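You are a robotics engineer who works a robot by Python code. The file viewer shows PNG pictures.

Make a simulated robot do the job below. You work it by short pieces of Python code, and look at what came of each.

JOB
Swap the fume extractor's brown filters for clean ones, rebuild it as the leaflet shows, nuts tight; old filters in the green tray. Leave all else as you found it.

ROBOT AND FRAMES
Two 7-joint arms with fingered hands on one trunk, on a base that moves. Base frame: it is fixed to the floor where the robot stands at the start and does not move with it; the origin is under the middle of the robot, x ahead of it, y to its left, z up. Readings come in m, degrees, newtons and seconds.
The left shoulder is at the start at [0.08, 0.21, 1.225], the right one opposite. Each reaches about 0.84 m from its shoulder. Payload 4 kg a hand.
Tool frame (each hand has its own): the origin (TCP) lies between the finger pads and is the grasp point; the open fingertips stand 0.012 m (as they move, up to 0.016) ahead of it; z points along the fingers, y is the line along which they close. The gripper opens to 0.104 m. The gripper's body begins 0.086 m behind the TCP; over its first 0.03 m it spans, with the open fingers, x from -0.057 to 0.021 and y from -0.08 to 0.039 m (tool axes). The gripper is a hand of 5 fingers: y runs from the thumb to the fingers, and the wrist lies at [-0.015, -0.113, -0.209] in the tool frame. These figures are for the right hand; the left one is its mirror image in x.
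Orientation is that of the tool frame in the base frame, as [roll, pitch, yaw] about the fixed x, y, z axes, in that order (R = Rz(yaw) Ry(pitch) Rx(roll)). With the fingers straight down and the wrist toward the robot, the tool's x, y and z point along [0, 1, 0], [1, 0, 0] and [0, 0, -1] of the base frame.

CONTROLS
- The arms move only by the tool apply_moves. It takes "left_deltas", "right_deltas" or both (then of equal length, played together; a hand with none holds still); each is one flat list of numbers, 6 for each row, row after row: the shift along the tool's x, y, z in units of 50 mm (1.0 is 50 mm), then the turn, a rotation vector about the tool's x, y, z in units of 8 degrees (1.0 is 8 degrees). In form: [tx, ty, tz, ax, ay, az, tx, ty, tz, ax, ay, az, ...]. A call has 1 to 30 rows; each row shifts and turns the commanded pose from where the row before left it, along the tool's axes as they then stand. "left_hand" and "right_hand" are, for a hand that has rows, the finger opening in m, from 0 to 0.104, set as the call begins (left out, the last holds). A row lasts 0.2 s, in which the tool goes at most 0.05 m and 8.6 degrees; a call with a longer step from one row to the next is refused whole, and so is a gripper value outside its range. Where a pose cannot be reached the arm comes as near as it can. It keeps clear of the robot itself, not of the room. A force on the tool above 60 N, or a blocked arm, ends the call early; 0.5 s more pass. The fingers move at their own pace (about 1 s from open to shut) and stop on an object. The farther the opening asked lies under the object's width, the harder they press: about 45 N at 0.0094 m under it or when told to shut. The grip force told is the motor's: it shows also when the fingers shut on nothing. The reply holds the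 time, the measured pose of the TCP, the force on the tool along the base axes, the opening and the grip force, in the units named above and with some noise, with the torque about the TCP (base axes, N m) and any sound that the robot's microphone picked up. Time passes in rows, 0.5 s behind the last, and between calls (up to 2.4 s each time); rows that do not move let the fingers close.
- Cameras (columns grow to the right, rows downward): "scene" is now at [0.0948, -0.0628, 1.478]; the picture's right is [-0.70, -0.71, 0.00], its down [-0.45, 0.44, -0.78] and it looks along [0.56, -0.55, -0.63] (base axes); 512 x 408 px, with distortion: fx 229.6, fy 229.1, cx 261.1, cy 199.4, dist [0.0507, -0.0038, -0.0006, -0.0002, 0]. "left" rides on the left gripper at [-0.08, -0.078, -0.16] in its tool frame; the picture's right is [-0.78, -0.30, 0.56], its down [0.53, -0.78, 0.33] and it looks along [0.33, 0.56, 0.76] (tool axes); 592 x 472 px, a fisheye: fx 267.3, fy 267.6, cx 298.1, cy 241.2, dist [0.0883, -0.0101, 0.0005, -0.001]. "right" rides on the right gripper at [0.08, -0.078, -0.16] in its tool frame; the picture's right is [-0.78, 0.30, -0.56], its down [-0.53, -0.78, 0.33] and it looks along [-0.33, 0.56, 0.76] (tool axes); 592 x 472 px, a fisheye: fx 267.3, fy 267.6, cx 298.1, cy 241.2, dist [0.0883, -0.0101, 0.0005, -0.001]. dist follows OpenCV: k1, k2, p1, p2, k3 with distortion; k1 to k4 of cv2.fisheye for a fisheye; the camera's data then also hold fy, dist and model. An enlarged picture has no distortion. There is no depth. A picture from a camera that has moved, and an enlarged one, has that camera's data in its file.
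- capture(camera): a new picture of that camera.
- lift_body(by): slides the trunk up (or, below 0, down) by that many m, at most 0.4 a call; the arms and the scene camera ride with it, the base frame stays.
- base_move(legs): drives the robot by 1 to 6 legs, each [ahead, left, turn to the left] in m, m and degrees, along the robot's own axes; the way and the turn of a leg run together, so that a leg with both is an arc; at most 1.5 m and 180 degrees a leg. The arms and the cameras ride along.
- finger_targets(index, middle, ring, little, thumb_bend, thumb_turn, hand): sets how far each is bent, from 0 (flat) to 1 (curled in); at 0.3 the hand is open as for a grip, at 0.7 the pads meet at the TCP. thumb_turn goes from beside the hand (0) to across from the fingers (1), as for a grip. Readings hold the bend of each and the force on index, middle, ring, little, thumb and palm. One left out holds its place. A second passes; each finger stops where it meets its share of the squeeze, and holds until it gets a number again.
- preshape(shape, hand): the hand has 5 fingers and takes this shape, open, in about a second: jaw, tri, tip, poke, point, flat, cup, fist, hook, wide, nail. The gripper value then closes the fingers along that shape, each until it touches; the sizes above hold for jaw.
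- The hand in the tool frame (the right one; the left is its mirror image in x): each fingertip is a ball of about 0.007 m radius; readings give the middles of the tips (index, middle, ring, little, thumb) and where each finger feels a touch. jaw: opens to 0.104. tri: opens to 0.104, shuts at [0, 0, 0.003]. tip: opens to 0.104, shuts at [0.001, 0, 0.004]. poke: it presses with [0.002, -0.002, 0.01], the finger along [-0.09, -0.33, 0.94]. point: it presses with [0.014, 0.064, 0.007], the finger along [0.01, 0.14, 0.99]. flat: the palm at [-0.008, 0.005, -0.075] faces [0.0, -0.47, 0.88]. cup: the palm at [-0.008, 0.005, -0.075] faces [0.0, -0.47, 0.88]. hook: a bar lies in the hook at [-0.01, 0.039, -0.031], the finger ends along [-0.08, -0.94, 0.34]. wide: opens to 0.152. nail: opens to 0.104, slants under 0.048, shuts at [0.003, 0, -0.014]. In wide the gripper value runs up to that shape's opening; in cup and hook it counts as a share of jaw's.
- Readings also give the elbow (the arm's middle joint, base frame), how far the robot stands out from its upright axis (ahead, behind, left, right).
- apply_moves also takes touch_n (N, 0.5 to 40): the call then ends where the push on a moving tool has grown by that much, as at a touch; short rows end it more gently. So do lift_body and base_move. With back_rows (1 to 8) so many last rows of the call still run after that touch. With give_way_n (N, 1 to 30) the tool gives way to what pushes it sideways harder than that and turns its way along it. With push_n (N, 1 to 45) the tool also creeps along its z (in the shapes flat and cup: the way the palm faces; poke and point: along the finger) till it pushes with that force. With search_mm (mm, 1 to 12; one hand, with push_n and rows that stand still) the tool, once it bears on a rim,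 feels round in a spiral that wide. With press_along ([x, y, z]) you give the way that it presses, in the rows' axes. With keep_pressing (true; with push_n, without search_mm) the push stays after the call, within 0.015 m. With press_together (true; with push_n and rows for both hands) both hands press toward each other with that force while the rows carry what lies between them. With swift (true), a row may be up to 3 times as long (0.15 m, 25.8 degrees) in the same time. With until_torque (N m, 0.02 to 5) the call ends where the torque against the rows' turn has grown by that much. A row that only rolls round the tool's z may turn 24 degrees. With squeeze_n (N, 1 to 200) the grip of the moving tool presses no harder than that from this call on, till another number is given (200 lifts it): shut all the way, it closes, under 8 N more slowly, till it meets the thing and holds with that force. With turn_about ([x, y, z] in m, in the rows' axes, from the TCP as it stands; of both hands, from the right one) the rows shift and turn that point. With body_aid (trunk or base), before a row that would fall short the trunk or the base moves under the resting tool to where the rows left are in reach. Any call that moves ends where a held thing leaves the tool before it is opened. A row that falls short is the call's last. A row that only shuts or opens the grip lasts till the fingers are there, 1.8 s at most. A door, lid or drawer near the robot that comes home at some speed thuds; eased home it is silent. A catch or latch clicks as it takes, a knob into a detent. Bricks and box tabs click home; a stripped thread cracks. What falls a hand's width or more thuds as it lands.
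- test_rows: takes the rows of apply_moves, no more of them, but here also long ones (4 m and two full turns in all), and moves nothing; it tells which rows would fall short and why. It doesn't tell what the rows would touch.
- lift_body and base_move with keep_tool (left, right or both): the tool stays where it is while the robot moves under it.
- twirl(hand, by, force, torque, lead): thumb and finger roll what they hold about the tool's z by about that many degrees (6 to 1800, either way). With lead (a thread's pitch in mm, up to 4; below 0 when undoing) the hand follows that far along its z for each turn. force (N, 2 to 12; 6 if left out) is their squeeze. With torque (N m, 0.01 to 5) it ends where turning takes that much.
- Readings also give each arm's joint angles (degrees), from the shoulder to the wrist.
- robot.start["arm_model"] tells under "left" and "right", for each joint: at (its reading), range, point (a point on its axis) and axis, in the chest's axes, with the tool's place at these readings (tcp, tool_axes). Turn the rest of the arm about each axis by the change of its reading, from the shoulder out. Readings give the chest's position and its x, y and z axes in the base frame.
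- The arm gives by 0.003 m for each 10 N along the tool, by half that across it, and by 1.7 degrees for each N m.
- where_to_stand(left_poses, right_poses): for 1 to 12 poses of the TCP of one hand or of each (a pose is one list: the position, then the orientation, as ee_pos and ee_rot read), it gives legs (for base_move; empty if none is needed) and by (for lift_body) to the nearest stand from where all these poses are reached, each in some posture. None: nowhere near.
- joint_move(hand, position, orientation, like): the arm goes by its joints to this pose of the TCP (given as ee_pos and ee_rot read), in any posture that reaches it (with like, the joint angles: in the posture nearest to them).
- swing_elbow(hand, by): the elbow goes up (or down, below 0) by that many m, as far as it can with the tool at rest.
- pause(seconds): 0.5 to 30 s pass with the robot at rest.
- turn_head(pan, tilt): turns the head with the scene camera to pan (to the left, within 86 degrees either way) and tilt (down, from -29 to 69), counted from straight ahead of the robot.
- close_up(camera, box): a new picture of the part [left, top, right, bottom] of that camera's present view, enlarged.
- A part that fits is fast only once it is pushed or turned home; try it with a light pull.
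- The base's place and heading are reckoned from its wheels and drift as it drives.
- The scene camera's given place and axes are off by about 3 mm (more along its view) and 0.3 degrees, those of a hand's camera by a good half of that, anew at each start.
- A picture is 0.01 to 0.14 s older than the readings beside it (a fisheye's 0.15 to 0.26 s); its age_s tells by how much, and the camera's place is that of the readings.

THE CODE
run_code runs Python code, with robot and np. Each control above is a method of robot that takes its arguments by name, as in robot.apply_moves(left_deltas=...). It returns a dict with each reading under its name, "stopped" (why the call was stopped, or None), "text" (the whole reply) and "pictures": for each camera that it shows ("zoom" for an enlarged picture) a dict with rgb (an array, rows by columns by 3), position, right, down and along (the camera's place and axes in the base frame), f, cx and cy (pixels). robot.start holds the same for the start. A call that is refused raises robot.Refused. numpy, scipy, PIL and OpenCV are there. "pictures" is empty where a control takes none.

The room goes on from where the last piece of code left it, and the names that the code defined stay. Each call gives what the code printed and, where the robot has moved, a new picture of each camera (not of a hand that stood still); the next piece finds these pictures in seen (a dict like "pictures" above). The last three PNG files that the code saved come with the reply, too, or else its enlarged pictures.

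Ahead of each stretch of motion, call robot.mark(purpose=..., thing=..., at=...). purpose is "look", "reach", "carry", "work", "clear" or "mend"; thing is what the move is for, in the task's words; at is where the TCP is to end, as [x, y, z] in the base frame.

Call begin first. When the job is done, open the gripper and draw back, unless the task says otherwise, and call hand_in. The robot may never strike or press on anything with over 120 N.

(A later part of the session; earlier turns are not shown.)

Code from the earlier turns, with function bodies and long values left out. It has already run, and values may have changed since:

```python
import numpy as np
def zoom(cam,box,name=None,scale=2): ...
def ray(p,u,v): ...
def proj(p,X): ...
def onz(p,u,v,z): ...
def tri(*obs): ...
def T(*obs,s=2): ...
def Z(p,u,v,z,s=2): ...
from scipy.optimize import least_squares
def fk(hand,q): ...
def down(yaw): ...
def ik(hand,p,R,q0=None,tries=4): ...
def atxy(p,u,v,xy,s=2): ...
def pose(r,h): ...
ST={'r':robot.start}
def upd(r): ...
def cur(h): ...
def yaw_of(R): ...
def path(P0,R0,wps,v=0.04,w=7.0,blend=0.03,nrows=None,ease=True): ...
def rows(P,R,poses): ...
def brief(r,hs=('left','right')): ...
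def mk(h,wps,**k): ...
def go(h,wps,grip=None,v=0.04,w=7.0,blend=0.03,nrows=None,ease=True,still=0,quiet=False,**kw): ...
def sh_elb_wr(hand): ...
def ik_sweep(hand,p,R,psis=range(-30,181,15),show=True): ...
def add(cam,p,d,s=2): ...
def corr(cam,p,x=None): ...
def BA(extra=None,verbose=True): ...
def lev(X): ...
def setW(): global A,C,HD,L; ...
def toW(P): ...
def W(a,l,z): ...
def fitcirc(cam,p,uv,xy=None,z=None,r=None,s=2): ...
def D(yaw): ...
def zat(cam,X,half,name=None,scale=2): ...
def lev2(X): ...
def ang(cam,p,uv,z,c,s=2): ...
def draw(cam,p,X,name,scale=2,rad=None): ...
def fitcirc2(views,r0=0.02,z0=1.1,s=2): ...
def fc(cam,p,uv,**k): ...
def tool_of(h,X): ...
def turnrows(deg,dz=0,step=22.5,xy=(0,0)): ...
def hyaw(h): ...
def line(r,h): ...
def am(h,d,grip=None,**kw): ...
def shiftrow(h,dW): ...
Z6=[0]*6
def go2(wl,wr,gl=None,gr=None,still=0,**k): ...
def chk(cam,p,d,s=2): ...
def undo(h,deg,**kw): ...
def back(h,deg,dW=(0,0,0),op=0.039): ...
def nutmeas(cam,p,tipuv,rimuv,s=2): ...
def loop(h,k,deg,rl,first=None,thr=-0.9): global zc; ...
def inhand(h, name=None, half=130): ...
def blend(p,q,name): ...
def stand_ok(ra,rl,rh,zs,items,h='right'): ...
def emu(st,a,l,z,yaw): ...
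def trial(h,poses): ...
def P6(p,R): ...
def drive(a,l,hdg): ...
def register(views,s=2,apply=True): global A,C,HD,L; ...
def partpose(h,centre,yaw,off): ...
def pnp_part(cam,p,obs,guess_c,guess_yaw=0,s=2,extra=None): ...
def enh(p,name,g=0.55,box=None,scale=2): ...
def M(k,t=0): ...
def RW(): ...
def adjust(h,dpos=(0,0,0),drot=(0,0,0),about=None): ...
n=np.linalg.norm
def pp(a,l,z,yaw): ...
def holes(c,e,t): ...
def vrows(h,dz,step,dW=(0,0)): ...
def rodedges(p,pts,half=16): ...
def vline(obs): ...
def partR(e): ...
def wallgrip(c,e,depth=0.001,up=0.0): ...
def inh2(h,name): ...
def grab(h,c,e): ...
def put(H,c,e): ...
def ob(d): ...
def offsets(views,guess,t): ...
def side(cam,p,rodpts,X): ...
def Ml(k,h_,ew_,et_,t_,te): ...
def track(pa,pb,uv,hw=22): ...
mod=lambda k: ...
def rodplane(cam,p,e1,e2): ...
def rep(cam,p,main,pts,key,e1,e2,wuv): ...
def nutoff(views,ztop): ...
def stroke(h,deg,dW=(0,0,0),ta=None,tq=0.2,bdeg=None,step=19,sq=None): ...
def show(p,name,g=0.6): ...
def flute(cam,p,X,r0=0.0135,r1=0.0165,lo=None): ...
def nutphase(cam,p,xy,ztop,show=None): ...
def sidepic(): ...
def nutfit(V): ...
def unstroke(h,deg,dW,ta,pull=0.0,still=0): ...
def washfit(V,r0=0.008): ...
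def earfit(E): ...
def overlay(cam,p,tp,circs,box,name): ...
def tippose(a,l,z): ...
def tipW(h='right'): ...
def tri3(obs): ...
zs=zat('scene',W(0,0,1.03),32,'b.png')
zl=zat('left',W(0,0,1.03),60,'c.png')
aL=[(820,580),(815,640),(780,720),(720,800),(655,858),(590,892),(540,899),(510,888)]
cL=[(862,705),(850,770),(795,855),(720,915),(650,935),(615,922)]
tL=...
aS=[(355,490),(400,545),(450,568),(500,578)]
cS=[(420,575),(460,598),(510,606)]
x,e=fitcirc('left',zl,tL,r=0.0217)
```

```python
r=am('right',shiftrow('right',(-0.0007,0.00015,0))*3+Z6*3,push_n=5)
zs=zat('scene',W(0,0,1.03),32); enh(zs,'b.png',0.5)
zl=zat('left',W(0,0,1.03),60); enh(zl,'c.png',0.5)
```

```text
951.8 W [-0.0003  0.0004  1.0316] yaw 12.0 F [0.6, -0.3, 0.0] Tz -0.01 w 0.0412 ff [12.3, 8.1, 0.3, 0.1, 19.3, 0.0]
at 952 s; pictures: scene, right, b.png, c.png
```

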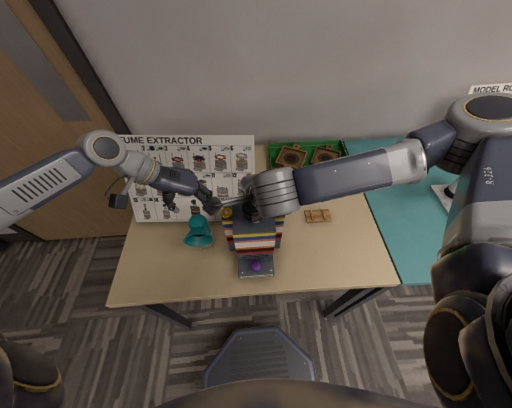

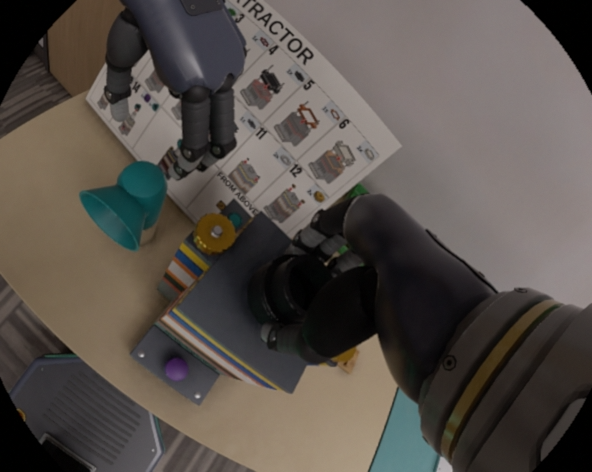

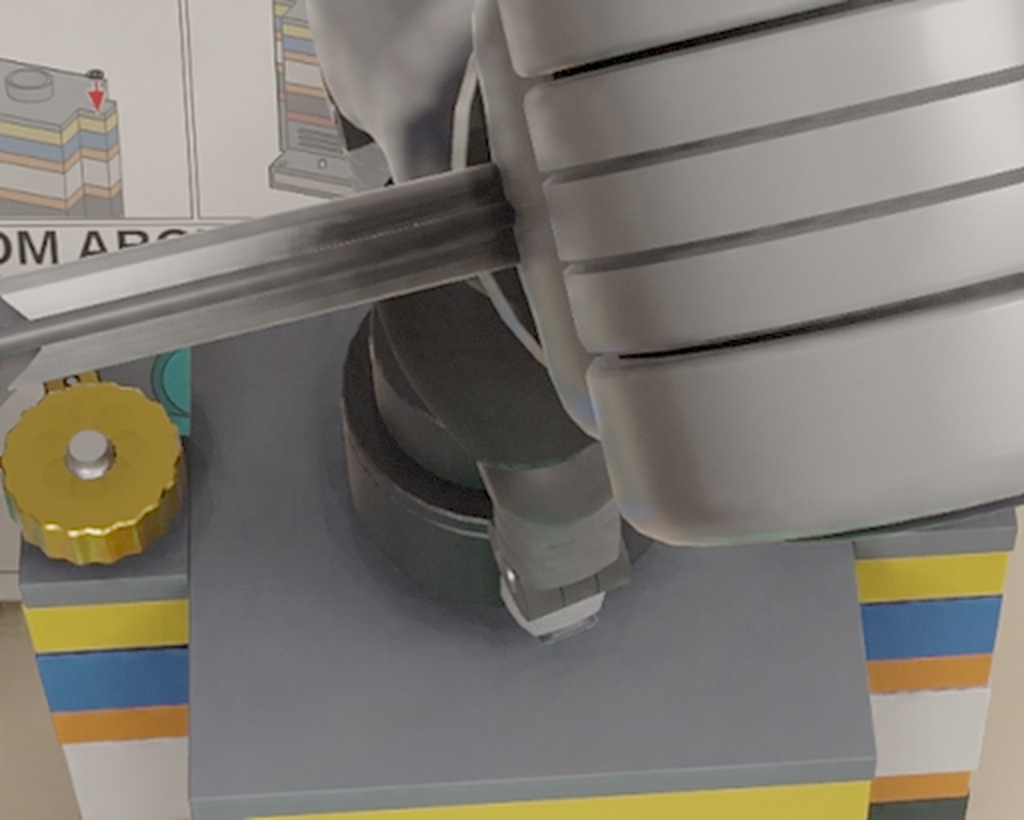

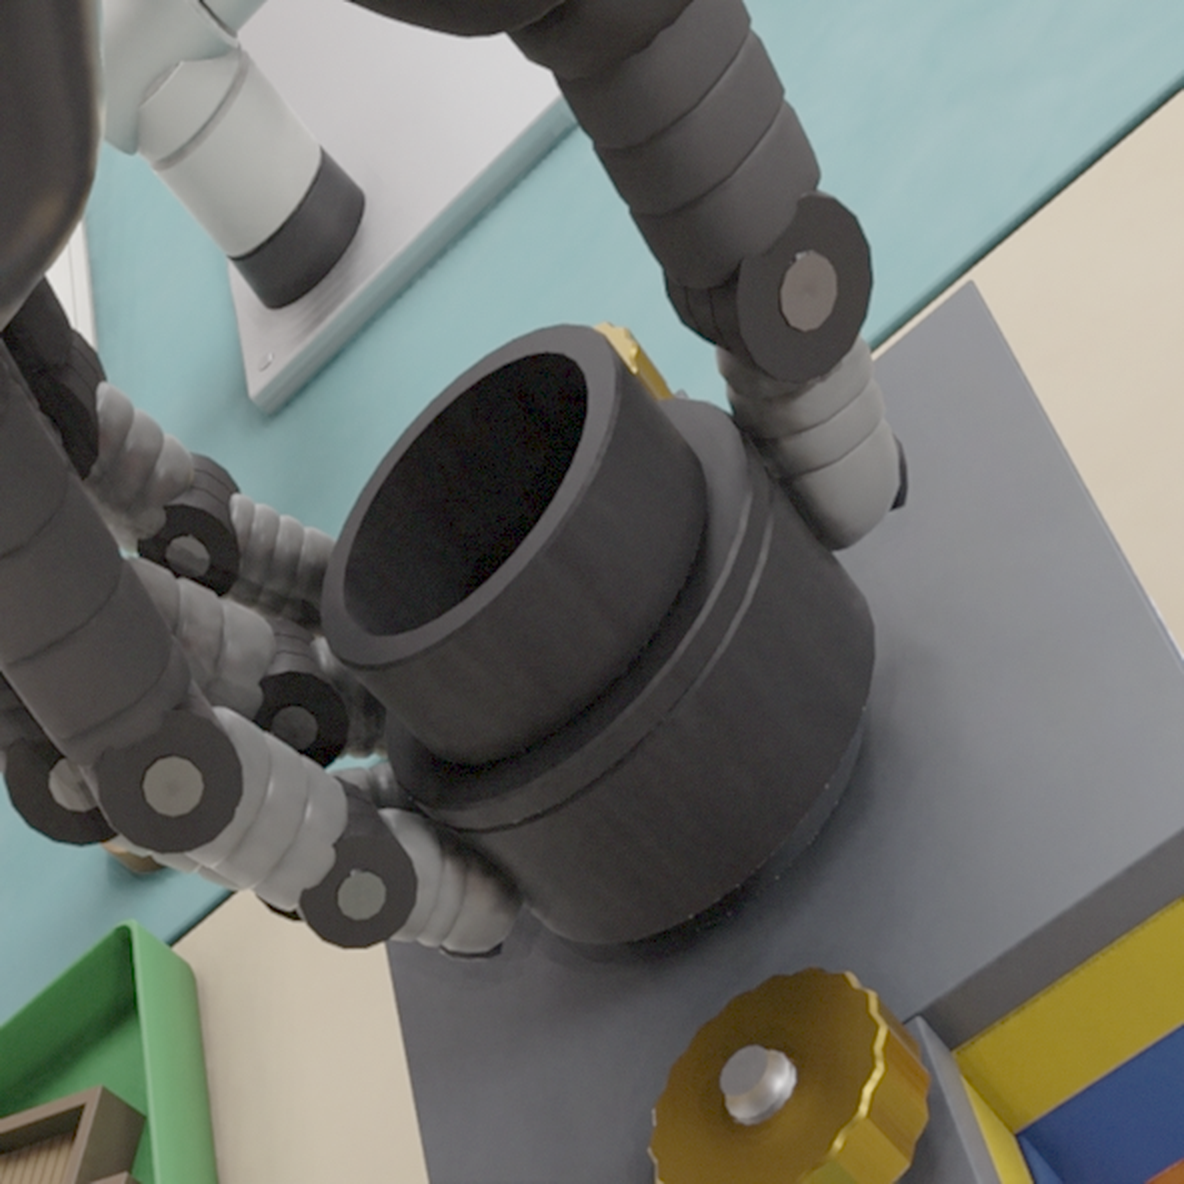

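```python
r=am('right',Z6*8,push_n=20)
print([l for l in r['text'].split('\n') if not l.startswith(('left_','right_'))])
zl=zat('left',W(0,0,1.03),60); enh(zl,'c.png',0.5)
```

```text
953.6 W [-0.0003  0.0008  1.0241] yaw 12.0 F [-1.3, -2.4, 19.2] Tz -0.01 w 0.0416 ff [13.5, 9.1, 0.3, 0.0, 23.2, 0.0] ['heard: snap']
['time_s: 953.6', "right joints allow a turn about the tool's z of: [100.0, -50.0]", 'trunk travel left (down, up): [-0.668, 0.172]', 'robot x, y, heading: [0.1484, -0.4421, -16.8]', 'stands out: [0.522, 0.27, 0.529, 0.408]', 'chest position: [0.1529, -0.4427, 1.2928]', 'chest axes: [[0.9566, -0.2915, -0.001], [0.2915, 0.9566, -0.0002], [0.001, -0.0001, 1.0]]', 'head pan, tilt: [-5.1, 55.0]', 'heard: snap']
at 954 s; pictures: scene, right, c.png
```

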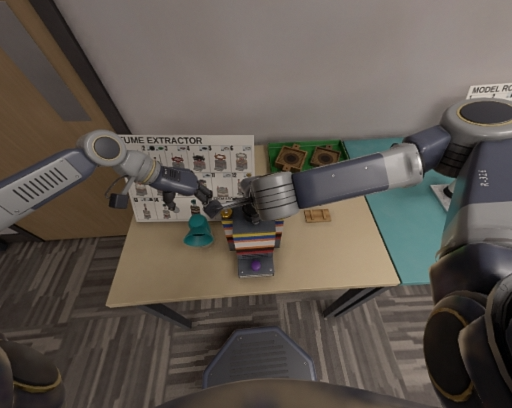

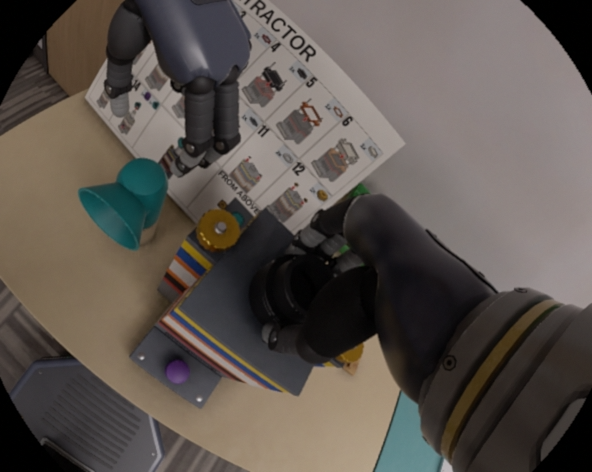

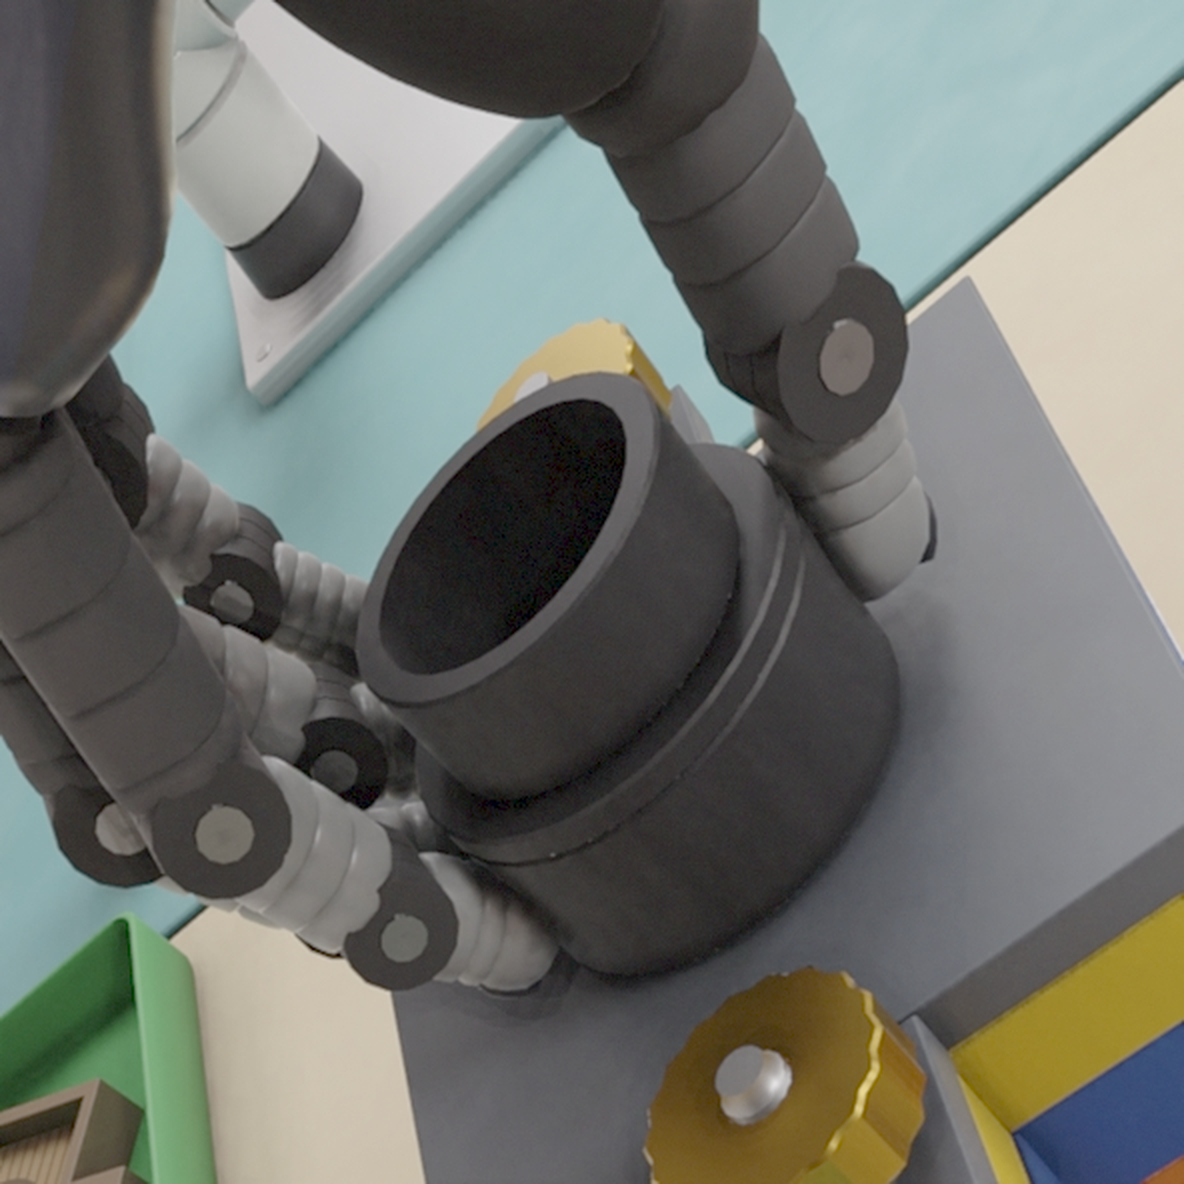

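```python
r=am('right',vrows('right',0.0015,0.0005)+Z6*2)
print(r.get('right_mean force'))
```

```text
954.7 W [-0.0001  0.0008  1.0241] yaw 12.0 F [-0.9, -3.2, 17.8] Tz -0.03 w 0.0417 ff [13.3, 8.9, 0.2, 0.1, 22.7, 0.0] 
[-0.7, -2.48, 17.17]
at 955 s; pictures: scene
```

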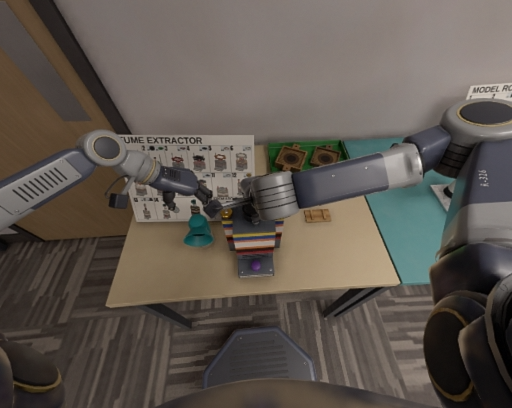

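```python
r=am('right',vrows('right',0.004,0.002)+Z6*2)
for i in range(4):
    Fz=r['right_mean force'][2]
    if Fz<-2.0 or toW(cur('right')[0])[2]>1.0275: break
    r=am('right',vrows('right',float(np.clip((Fz+3.5)*0.0003,0.0008,0.003)),0.002)+Z6*2)
print(r['right_mean force'])
```

```text
955.6 W [0.0004 0.0006 1.0242] yaw 12.0 F [0.2, -0.1, 7.6] Tz -0.01 w 0.0412 ff [13.5, 8.4, 0.2, 0.1, 21.4, 0.0] 
956.5 W [0.0002 0.0005 1.0246] yaw 12.0 F [1.4, -0.3, 3.0] Tz 0.03 w 0.0409 ff [13.3, 8.1, 0.2, 0.1, 20.3, 0.1] 
957.5 W [ 0.0004 -0.0007  1.0236] yaw 12.0 F [2.8, -1.5, -0.6] Tz -0.08 w 0.0404 ff [10.5, 7.4, 0.1, 0.0, 14.6, 0.0] 
958.2 W [ 0.0003 -0.001   1.0237] yaw 12.0 F [2.6, -1.5, -1.0] Tz 0.0 w 0.0409 ff [11.5, 8.7, 0.2, 0.0, 17.5, 0.0] 
959.2 W [-0.     -0.0008  1.0238] yaw 12.0 F [2.3, -1.7, -3.5] Tz 0.03 w 0.0401 ff [10.9, 7.4, 0.4, 0.0, 15.9, 0.0] 
[2.31, -1.74, -3.71]
at 959 s; pictures: scene
```

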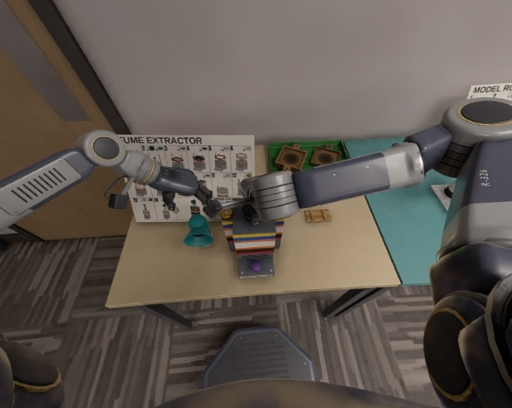

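```python
RP=W(0.015,-0.195,1.012)
robot.mark(purpose='clear',thing='black adapter',at=[float(x) for x in RP])
r=am('right',Z6*3,grip=0.078)
wr=[(W(0,0,1.082),D(12)),(W(0.005,-0.15,1.082),D(45)),(RP,D(62))]
print(trial('right',wr))
r=go('right',wr,v=0.04)
robot.mark(purpose='reach',thing='teal hood with its tube',at=[float(x) for x in W(0.0297,0.1648,0.906)])
r=upd(robot.preshape(shape='jaw',hand='left')); line(r,'left')
zr=zat('right',W(0,0,1.04),60); enh(zr,'a.png',0.6)
hd2=zat('left',W(0.015,0.165,0.93),55,'b.png')
```

```text
961.9 W [ 0.0002 -0.0004  1.0238] yaw 12.1 F [0.5, 0.5, 0.0] Tz 0.01 w 0.0774 ff [0.0, 0.1, 0.1, 0.0, 0.0, 0.1] 
every row is in reach
right 
t 964.8 stopped: None
  right pos [ 0.5042 -0.7677  1.0155] ('W', array([ 0.0122, -0.1937,  1.0155])) rot [-179.6, 0.0, 133.4] F [0.4, 0.7, -0.7] T [0.0, -0.01, -0.03] w 0.0774 g 0.1 ff [0.1, 0.0, 0.1, 0.0, 0.0, 0.0] q [72.3, 81.7, -98.1, 105.9, 98.6, -52.1, -33.1]
  note: right joints allow a turn about the tool's z of: [170.0, -160.0]
965.7 W [0.0299 0.1649 1.0053] yaw -83.6 F [-0.1, 0.1, -0.3] Tz -0.01 w 0.0977 ff [0.1, 0.0, 0.1, 0.1, 0.0, 0.1]
at 970 s; pictures: scene, right, left, a.png, b.png
```

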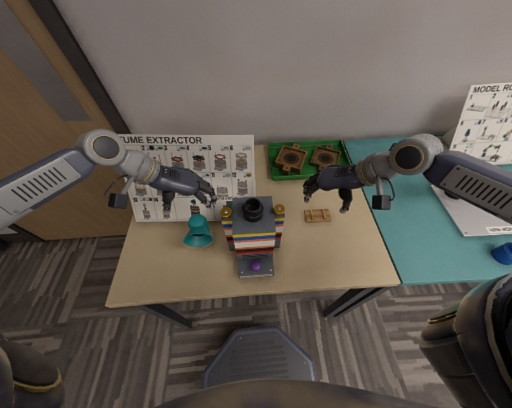

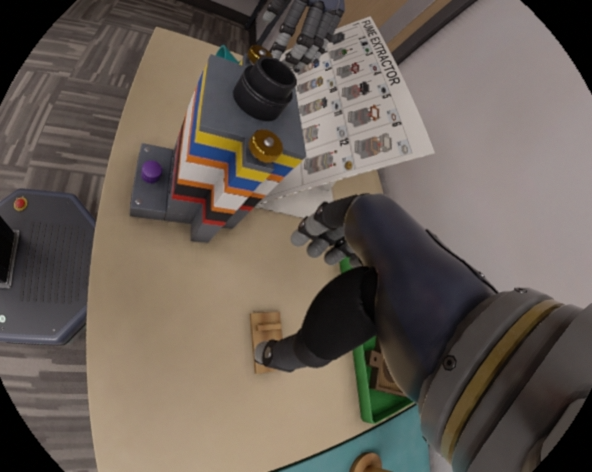

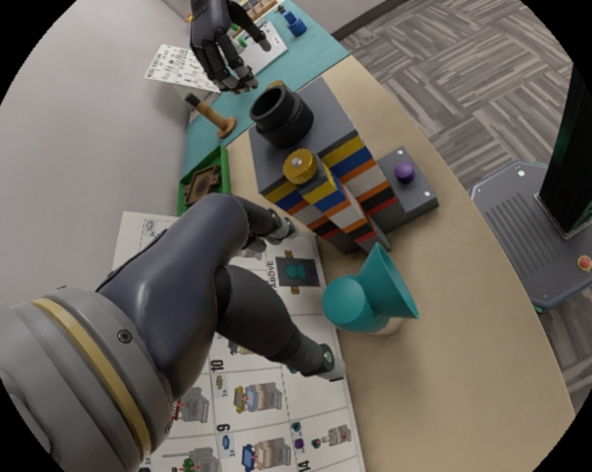

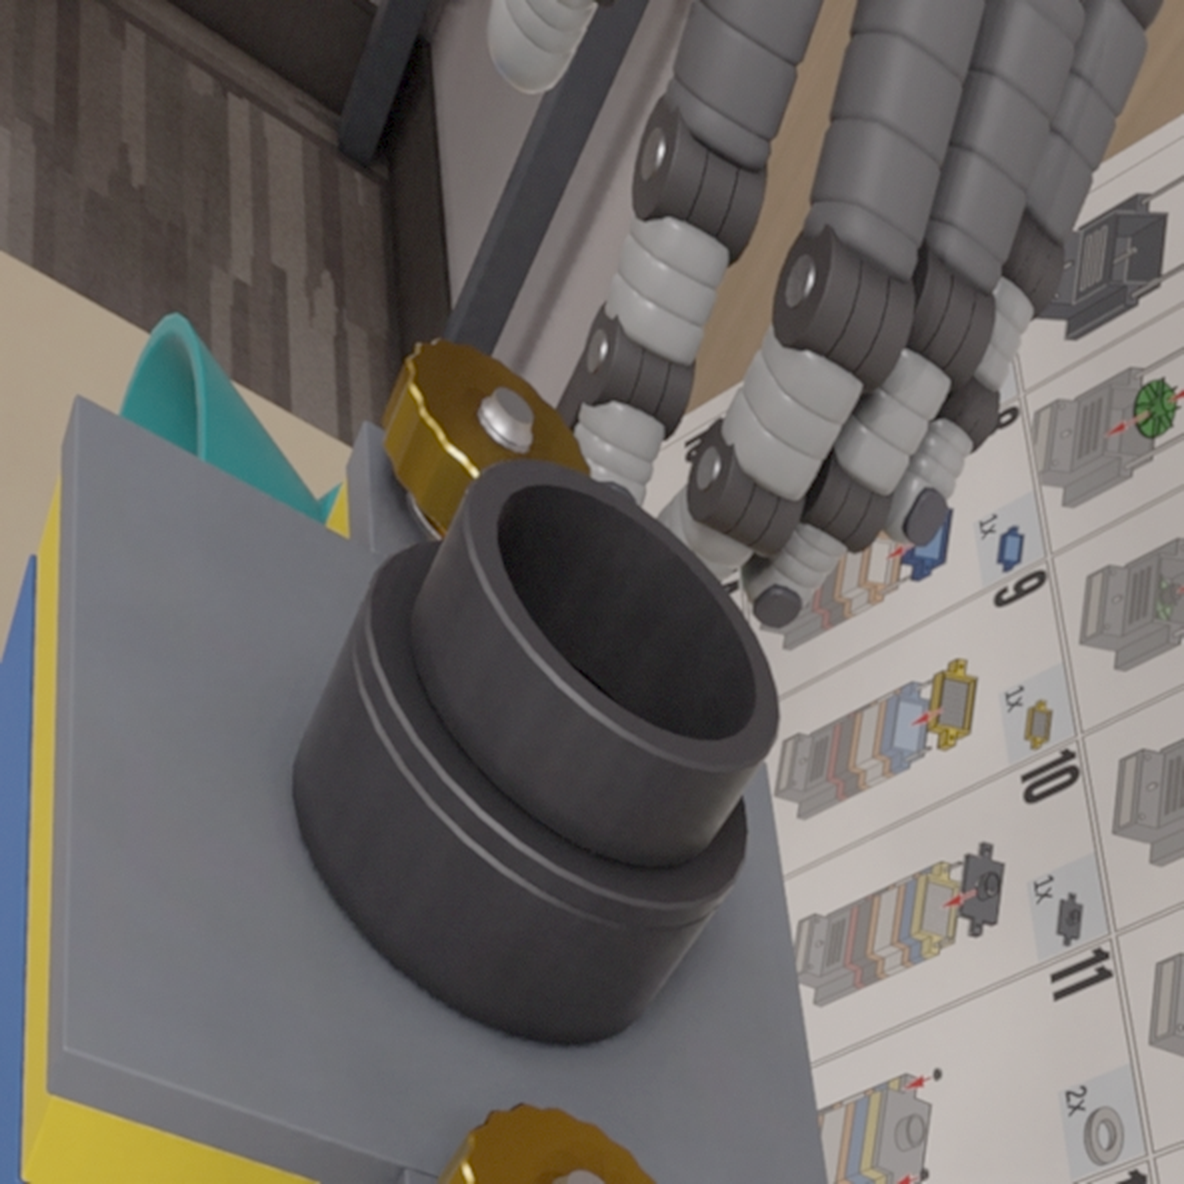

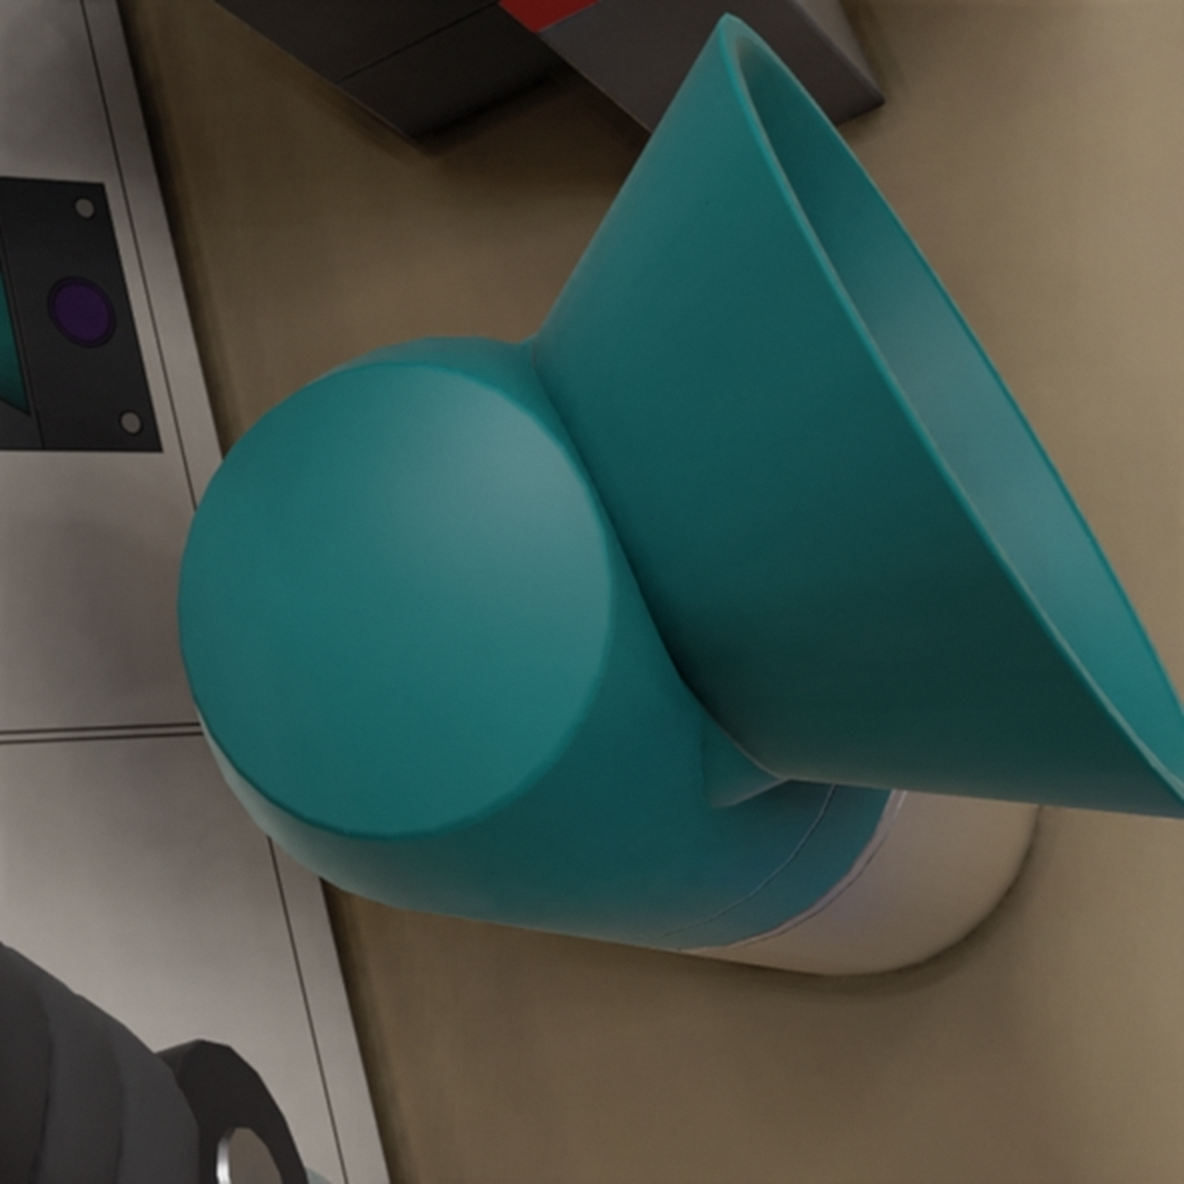

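```python
uv=[(179,600),(215,470),(310,383),(400,364),(500,395),(575,475),(610,590),(590,700),(510,795),(390,838),(270,800),(200,710)]
x,e=fitcirc('left',hd2,uv,z=0.9394); print(toW(x[:3]),x[3],e)
r=go('left',[(W(0.0297,0.1648,0.9065),D(-83.5))],grip=0.078,v=0.028,still=1)
```

```text
[0.0294 0.1654 0.9394] 0.022029279521838755 0.0003011105048468174
t 973.7 stopped: None
  left pos [ 0.6323 -0.4327  0.9071] ('W', array([0.0288, 0.1646, 0.9071])) rot [-179.7, 0.1, -11.9] F [-0.3, 0.3, -0.8] T [0.01, 0.0, -0.03] w 0.0793 g 0.0 ff [0.1, 0.1, 0.0, 0.0, 0.0, 0.0] q [53.7, 67.3, -102.0, 83.4, 102.0, -55.9, -64.4]
  note: left joints allow a turn about the tool's z of: [130.0, -150.0]
at 974 s; pictures: scene, left
```

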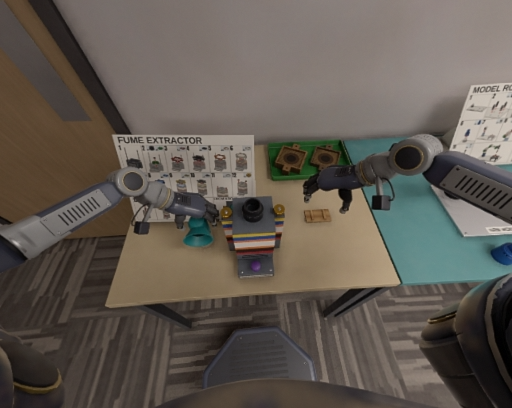

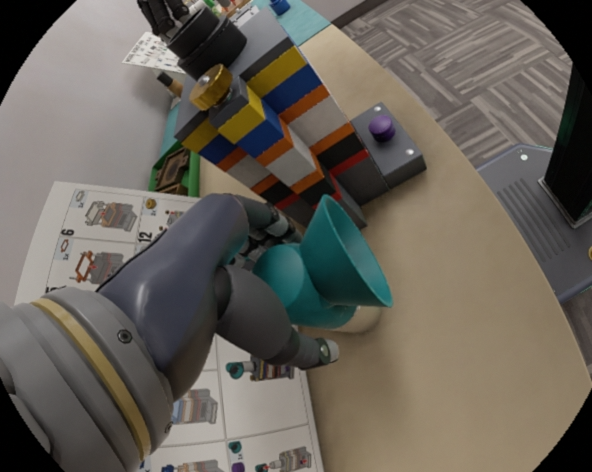

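```python
r=am('left',Z6*7,grip=0.037,squeeze_n=22)
print(r['left_grasp_force'],r['left_touch'])
ihL=inhand('left','a.png',110)
zs=zat('scene',W(0.015,0.165,0.88),32,'b.png')
```

```text
976.0 W [0.0289 0.1646 0.9071] yaw -83.6 F [0.0, -0.9, -0.2] Tz -0.02 w 0.0439 ff [12.2, 7.7, 0.0, 0.1, 19.8, 0.1] 
22.0 [[-0.0058, 0.0285, 0.0039], [0.0095, 0.0272, 0.0033], None, None, [-0.0001, -0.0258, 0.0036]]
at 976 s; pictures: scene, left, a.png, b.png
```

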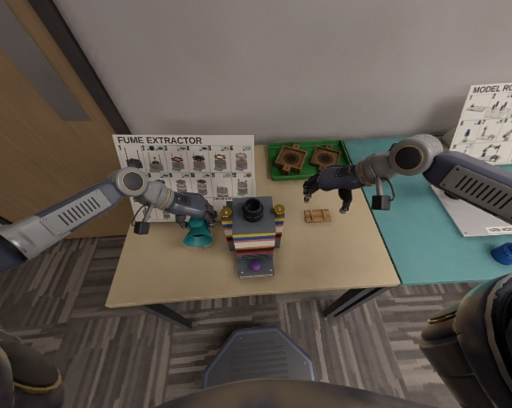

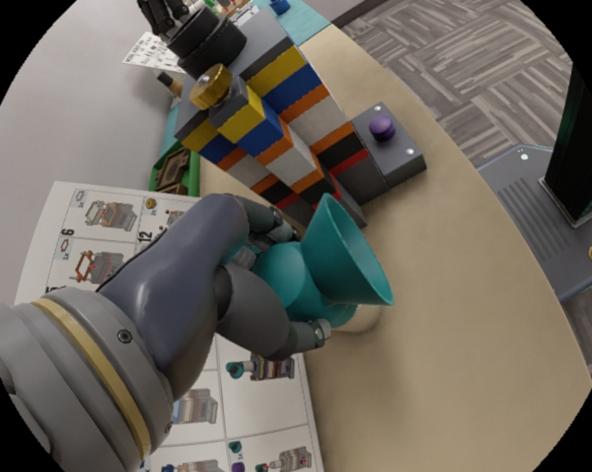

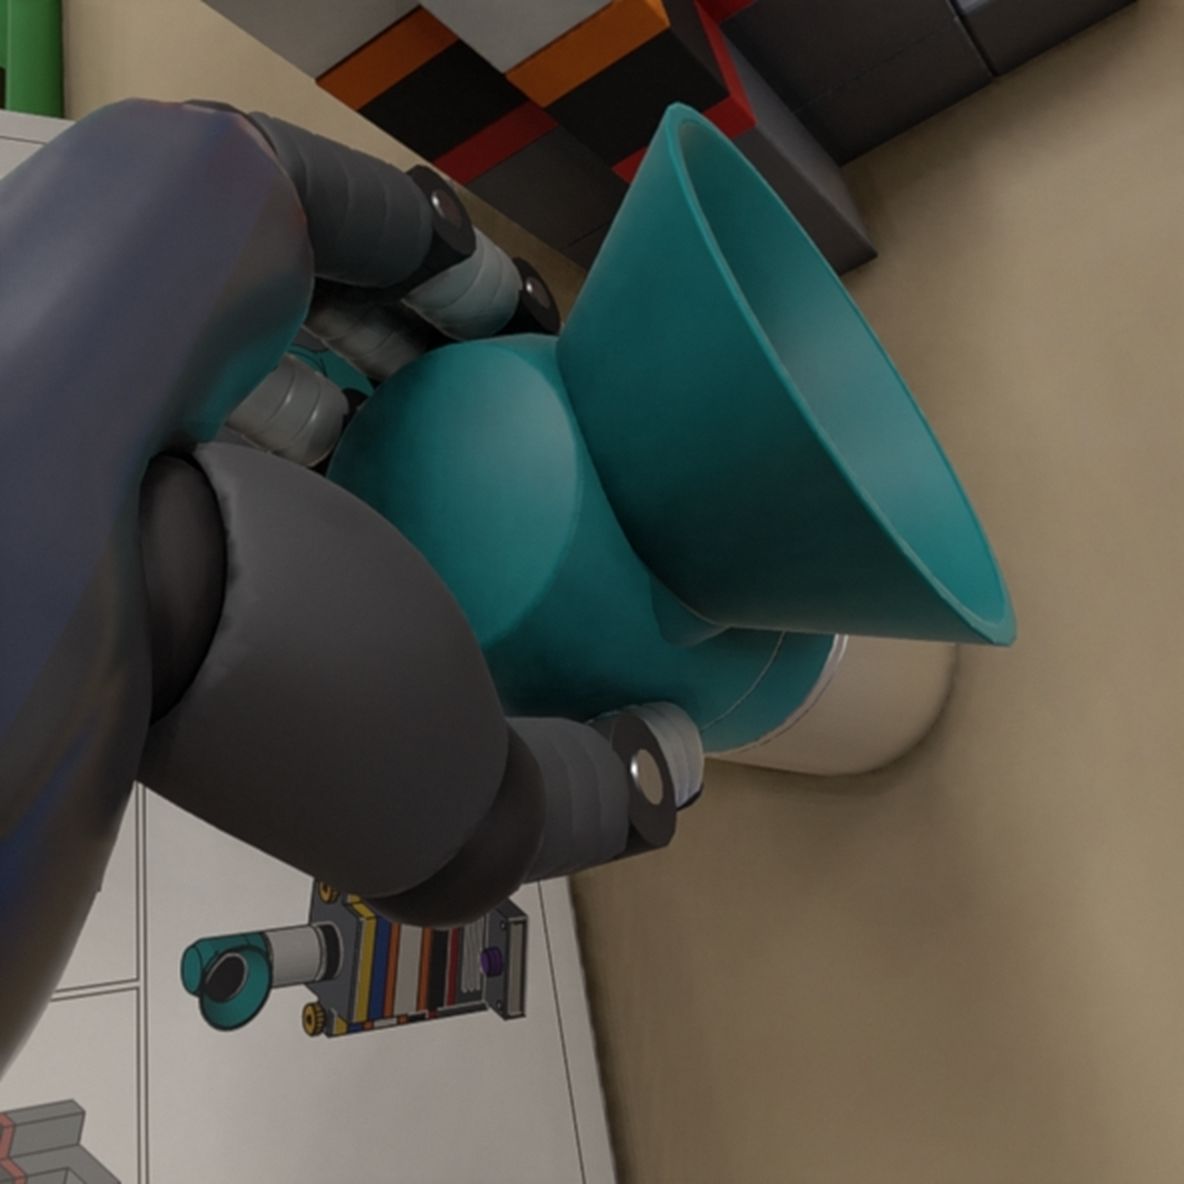

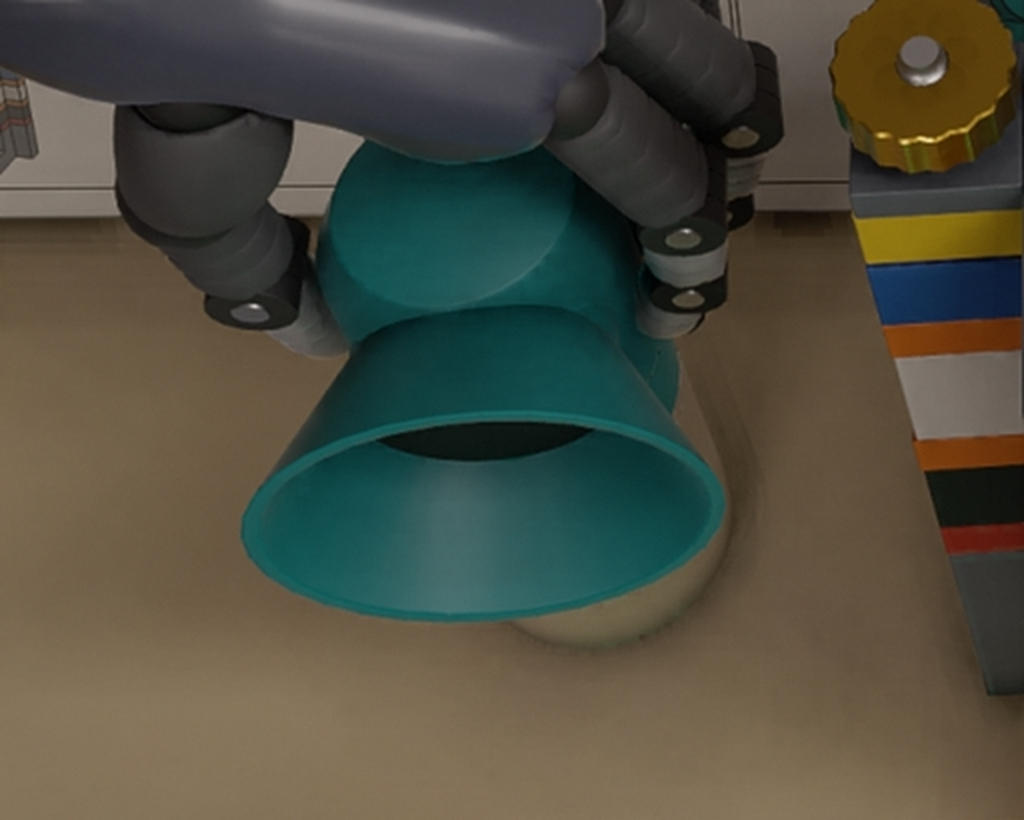

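```python
def fit3(views,x0,s=2):
    rs=[ray(corr(c,p),(u+.5)/s-.5,(v+.5)/s-.5) for c,p,uv in views for u,v in uv]
    def f(x):
        c=W(*x[:3]); nW=np.array([np.cos(x[3])*np.cos(x[4]),np.sin(x[3])*np.cos(x[4]),np.sin(x[4])]); nn=RW()@nW
        e1=np.cross(nn,[0,0,1.]); e1/=n(e1); e2=np.cross(nn,e1)
        t=np.linspace(0,2*np.pi,1440); Pn=c+x[5]*(np.outer(np.cos(t),e1)+np.outer(np.sin(t),e2))
        out=[]
        for o,d in rs:
            V=Pn-o; dist=n(np.cross(V,d),axis=1); out.append(dist.min())
        return out
    s_=least_squares(f,x0,x_scale=[1e-3,1e-3,1e-3,0.02,0.02,1e-3],diff_step=None); return s_.x,np.abs(s_.fun).max()
bL=[(677,103),(668,125),(690,200),(760,335),(850,480),(930,590),(990,638),(1015,635),(1000,570),(940,445),(850,297),(770,185),(710,118)]
bS=[(241,530),(275,470),(370,425),(510,410),(640,425),(705,462),(725,505),(700,555),(600,603),(460,621),(340,606),(265,570)]
x,e=fit3([('left',ihL,bL),('scene',zs,bS)],[-0.024,0.16,0.916,0.1,0,0.04]); print(x[:3],np.degrees(x[3:5]),x[5],e)
fL=[(957,650),(945,705),(905,755),(850,775)]; fS=[(520,630),(590,647),(660,630),(715,575),(731,520)]
print(fitcirc2([('left',ihL,fL),('scene',zs,fS)],0.0275,0.8))
x,e=fitcirc('scene',zs,fS,z=0.8,r=0.0275); print(toW(x[:3]),e)
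x,e=fitcirc('left',ihL,fL,z=0.8,r=0.0275); print(toW(x[:3]),e)
tL=[(330,475),(380,388),(450,345),(505,343),(560,390),(580,470),(560,565),(520,620),(488,645)]
x,e=fitcirc('left',ihL,tL,z=0.9394); print(toW(x[:3]),x[3],e)
```

```text
[-0.024   0.1588  0.9148] [5.3578 0.2667] 0.042078293258831244 0.0005095052223195344
(array([0.0283, 0.1643, 0.7981]), np.float64(0.02684088662137518), np.float64(0.00037161383078813254))
[0.028  0.1644 0.8   ] 0.0004342561646043172
[0.0285 0.164  0.8   ] 9.309685812830884e-05
[0.0288 0.1626 0.9394] 0.022309361609107143 0.00032273147002587557
at 976 s; pictures: none, as the robot has not moved
```

```python
robot.mark(purpose='carry',thing='teal hood with its tube',at=[float(x) for x in W(0.0006,0.0003,1.14)])
wl=[(W(0.029,0.165,1.185),D(-85)),(W(0.004,0.02,1.185),D(-88.9)),(W(0.0006,0.0003,1.168),D(-88.9))]
print(trial('left',wl))
r=go('left',wl,v=0.032,still=2)
print([l for l in r['text'].split('\n') if l.startswith('heard')])
zr=zat('right',W(0,0,1.06),70); enh(zr,'a.png',0.7)
zs=zat('scene',W(0,0,1.06),36); enh(zs,'b.png',0.7)
zl=zat('left',W(0,0,1.06),55); enh(zl,'c.png',0.7)
```

```text
every row is in reach
left 
t 980.5 stopped: None
  left pos [ 0.5554 -0.5776  1.1679] ('W', array([0.0012, 0.0029, 1.1679])) rot [-180.0, 0.0, -16.8] F [0.4, 0.2, -2.2] T [0.02, -0.04, 0.02] w 0.0439 g 22.4 ff [12.6, 8.5, 0.0, 0.0, 20.0, 0.1] q [30.8, 99.5, -81.3, 93.5, 116.8, -64.7, -28.4]
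  note: left joints allow a turn about the tool's z of: [110.0, -10.0]
[]
at 981 s; pictures: scene, left, a.png, b.png, c.png
```

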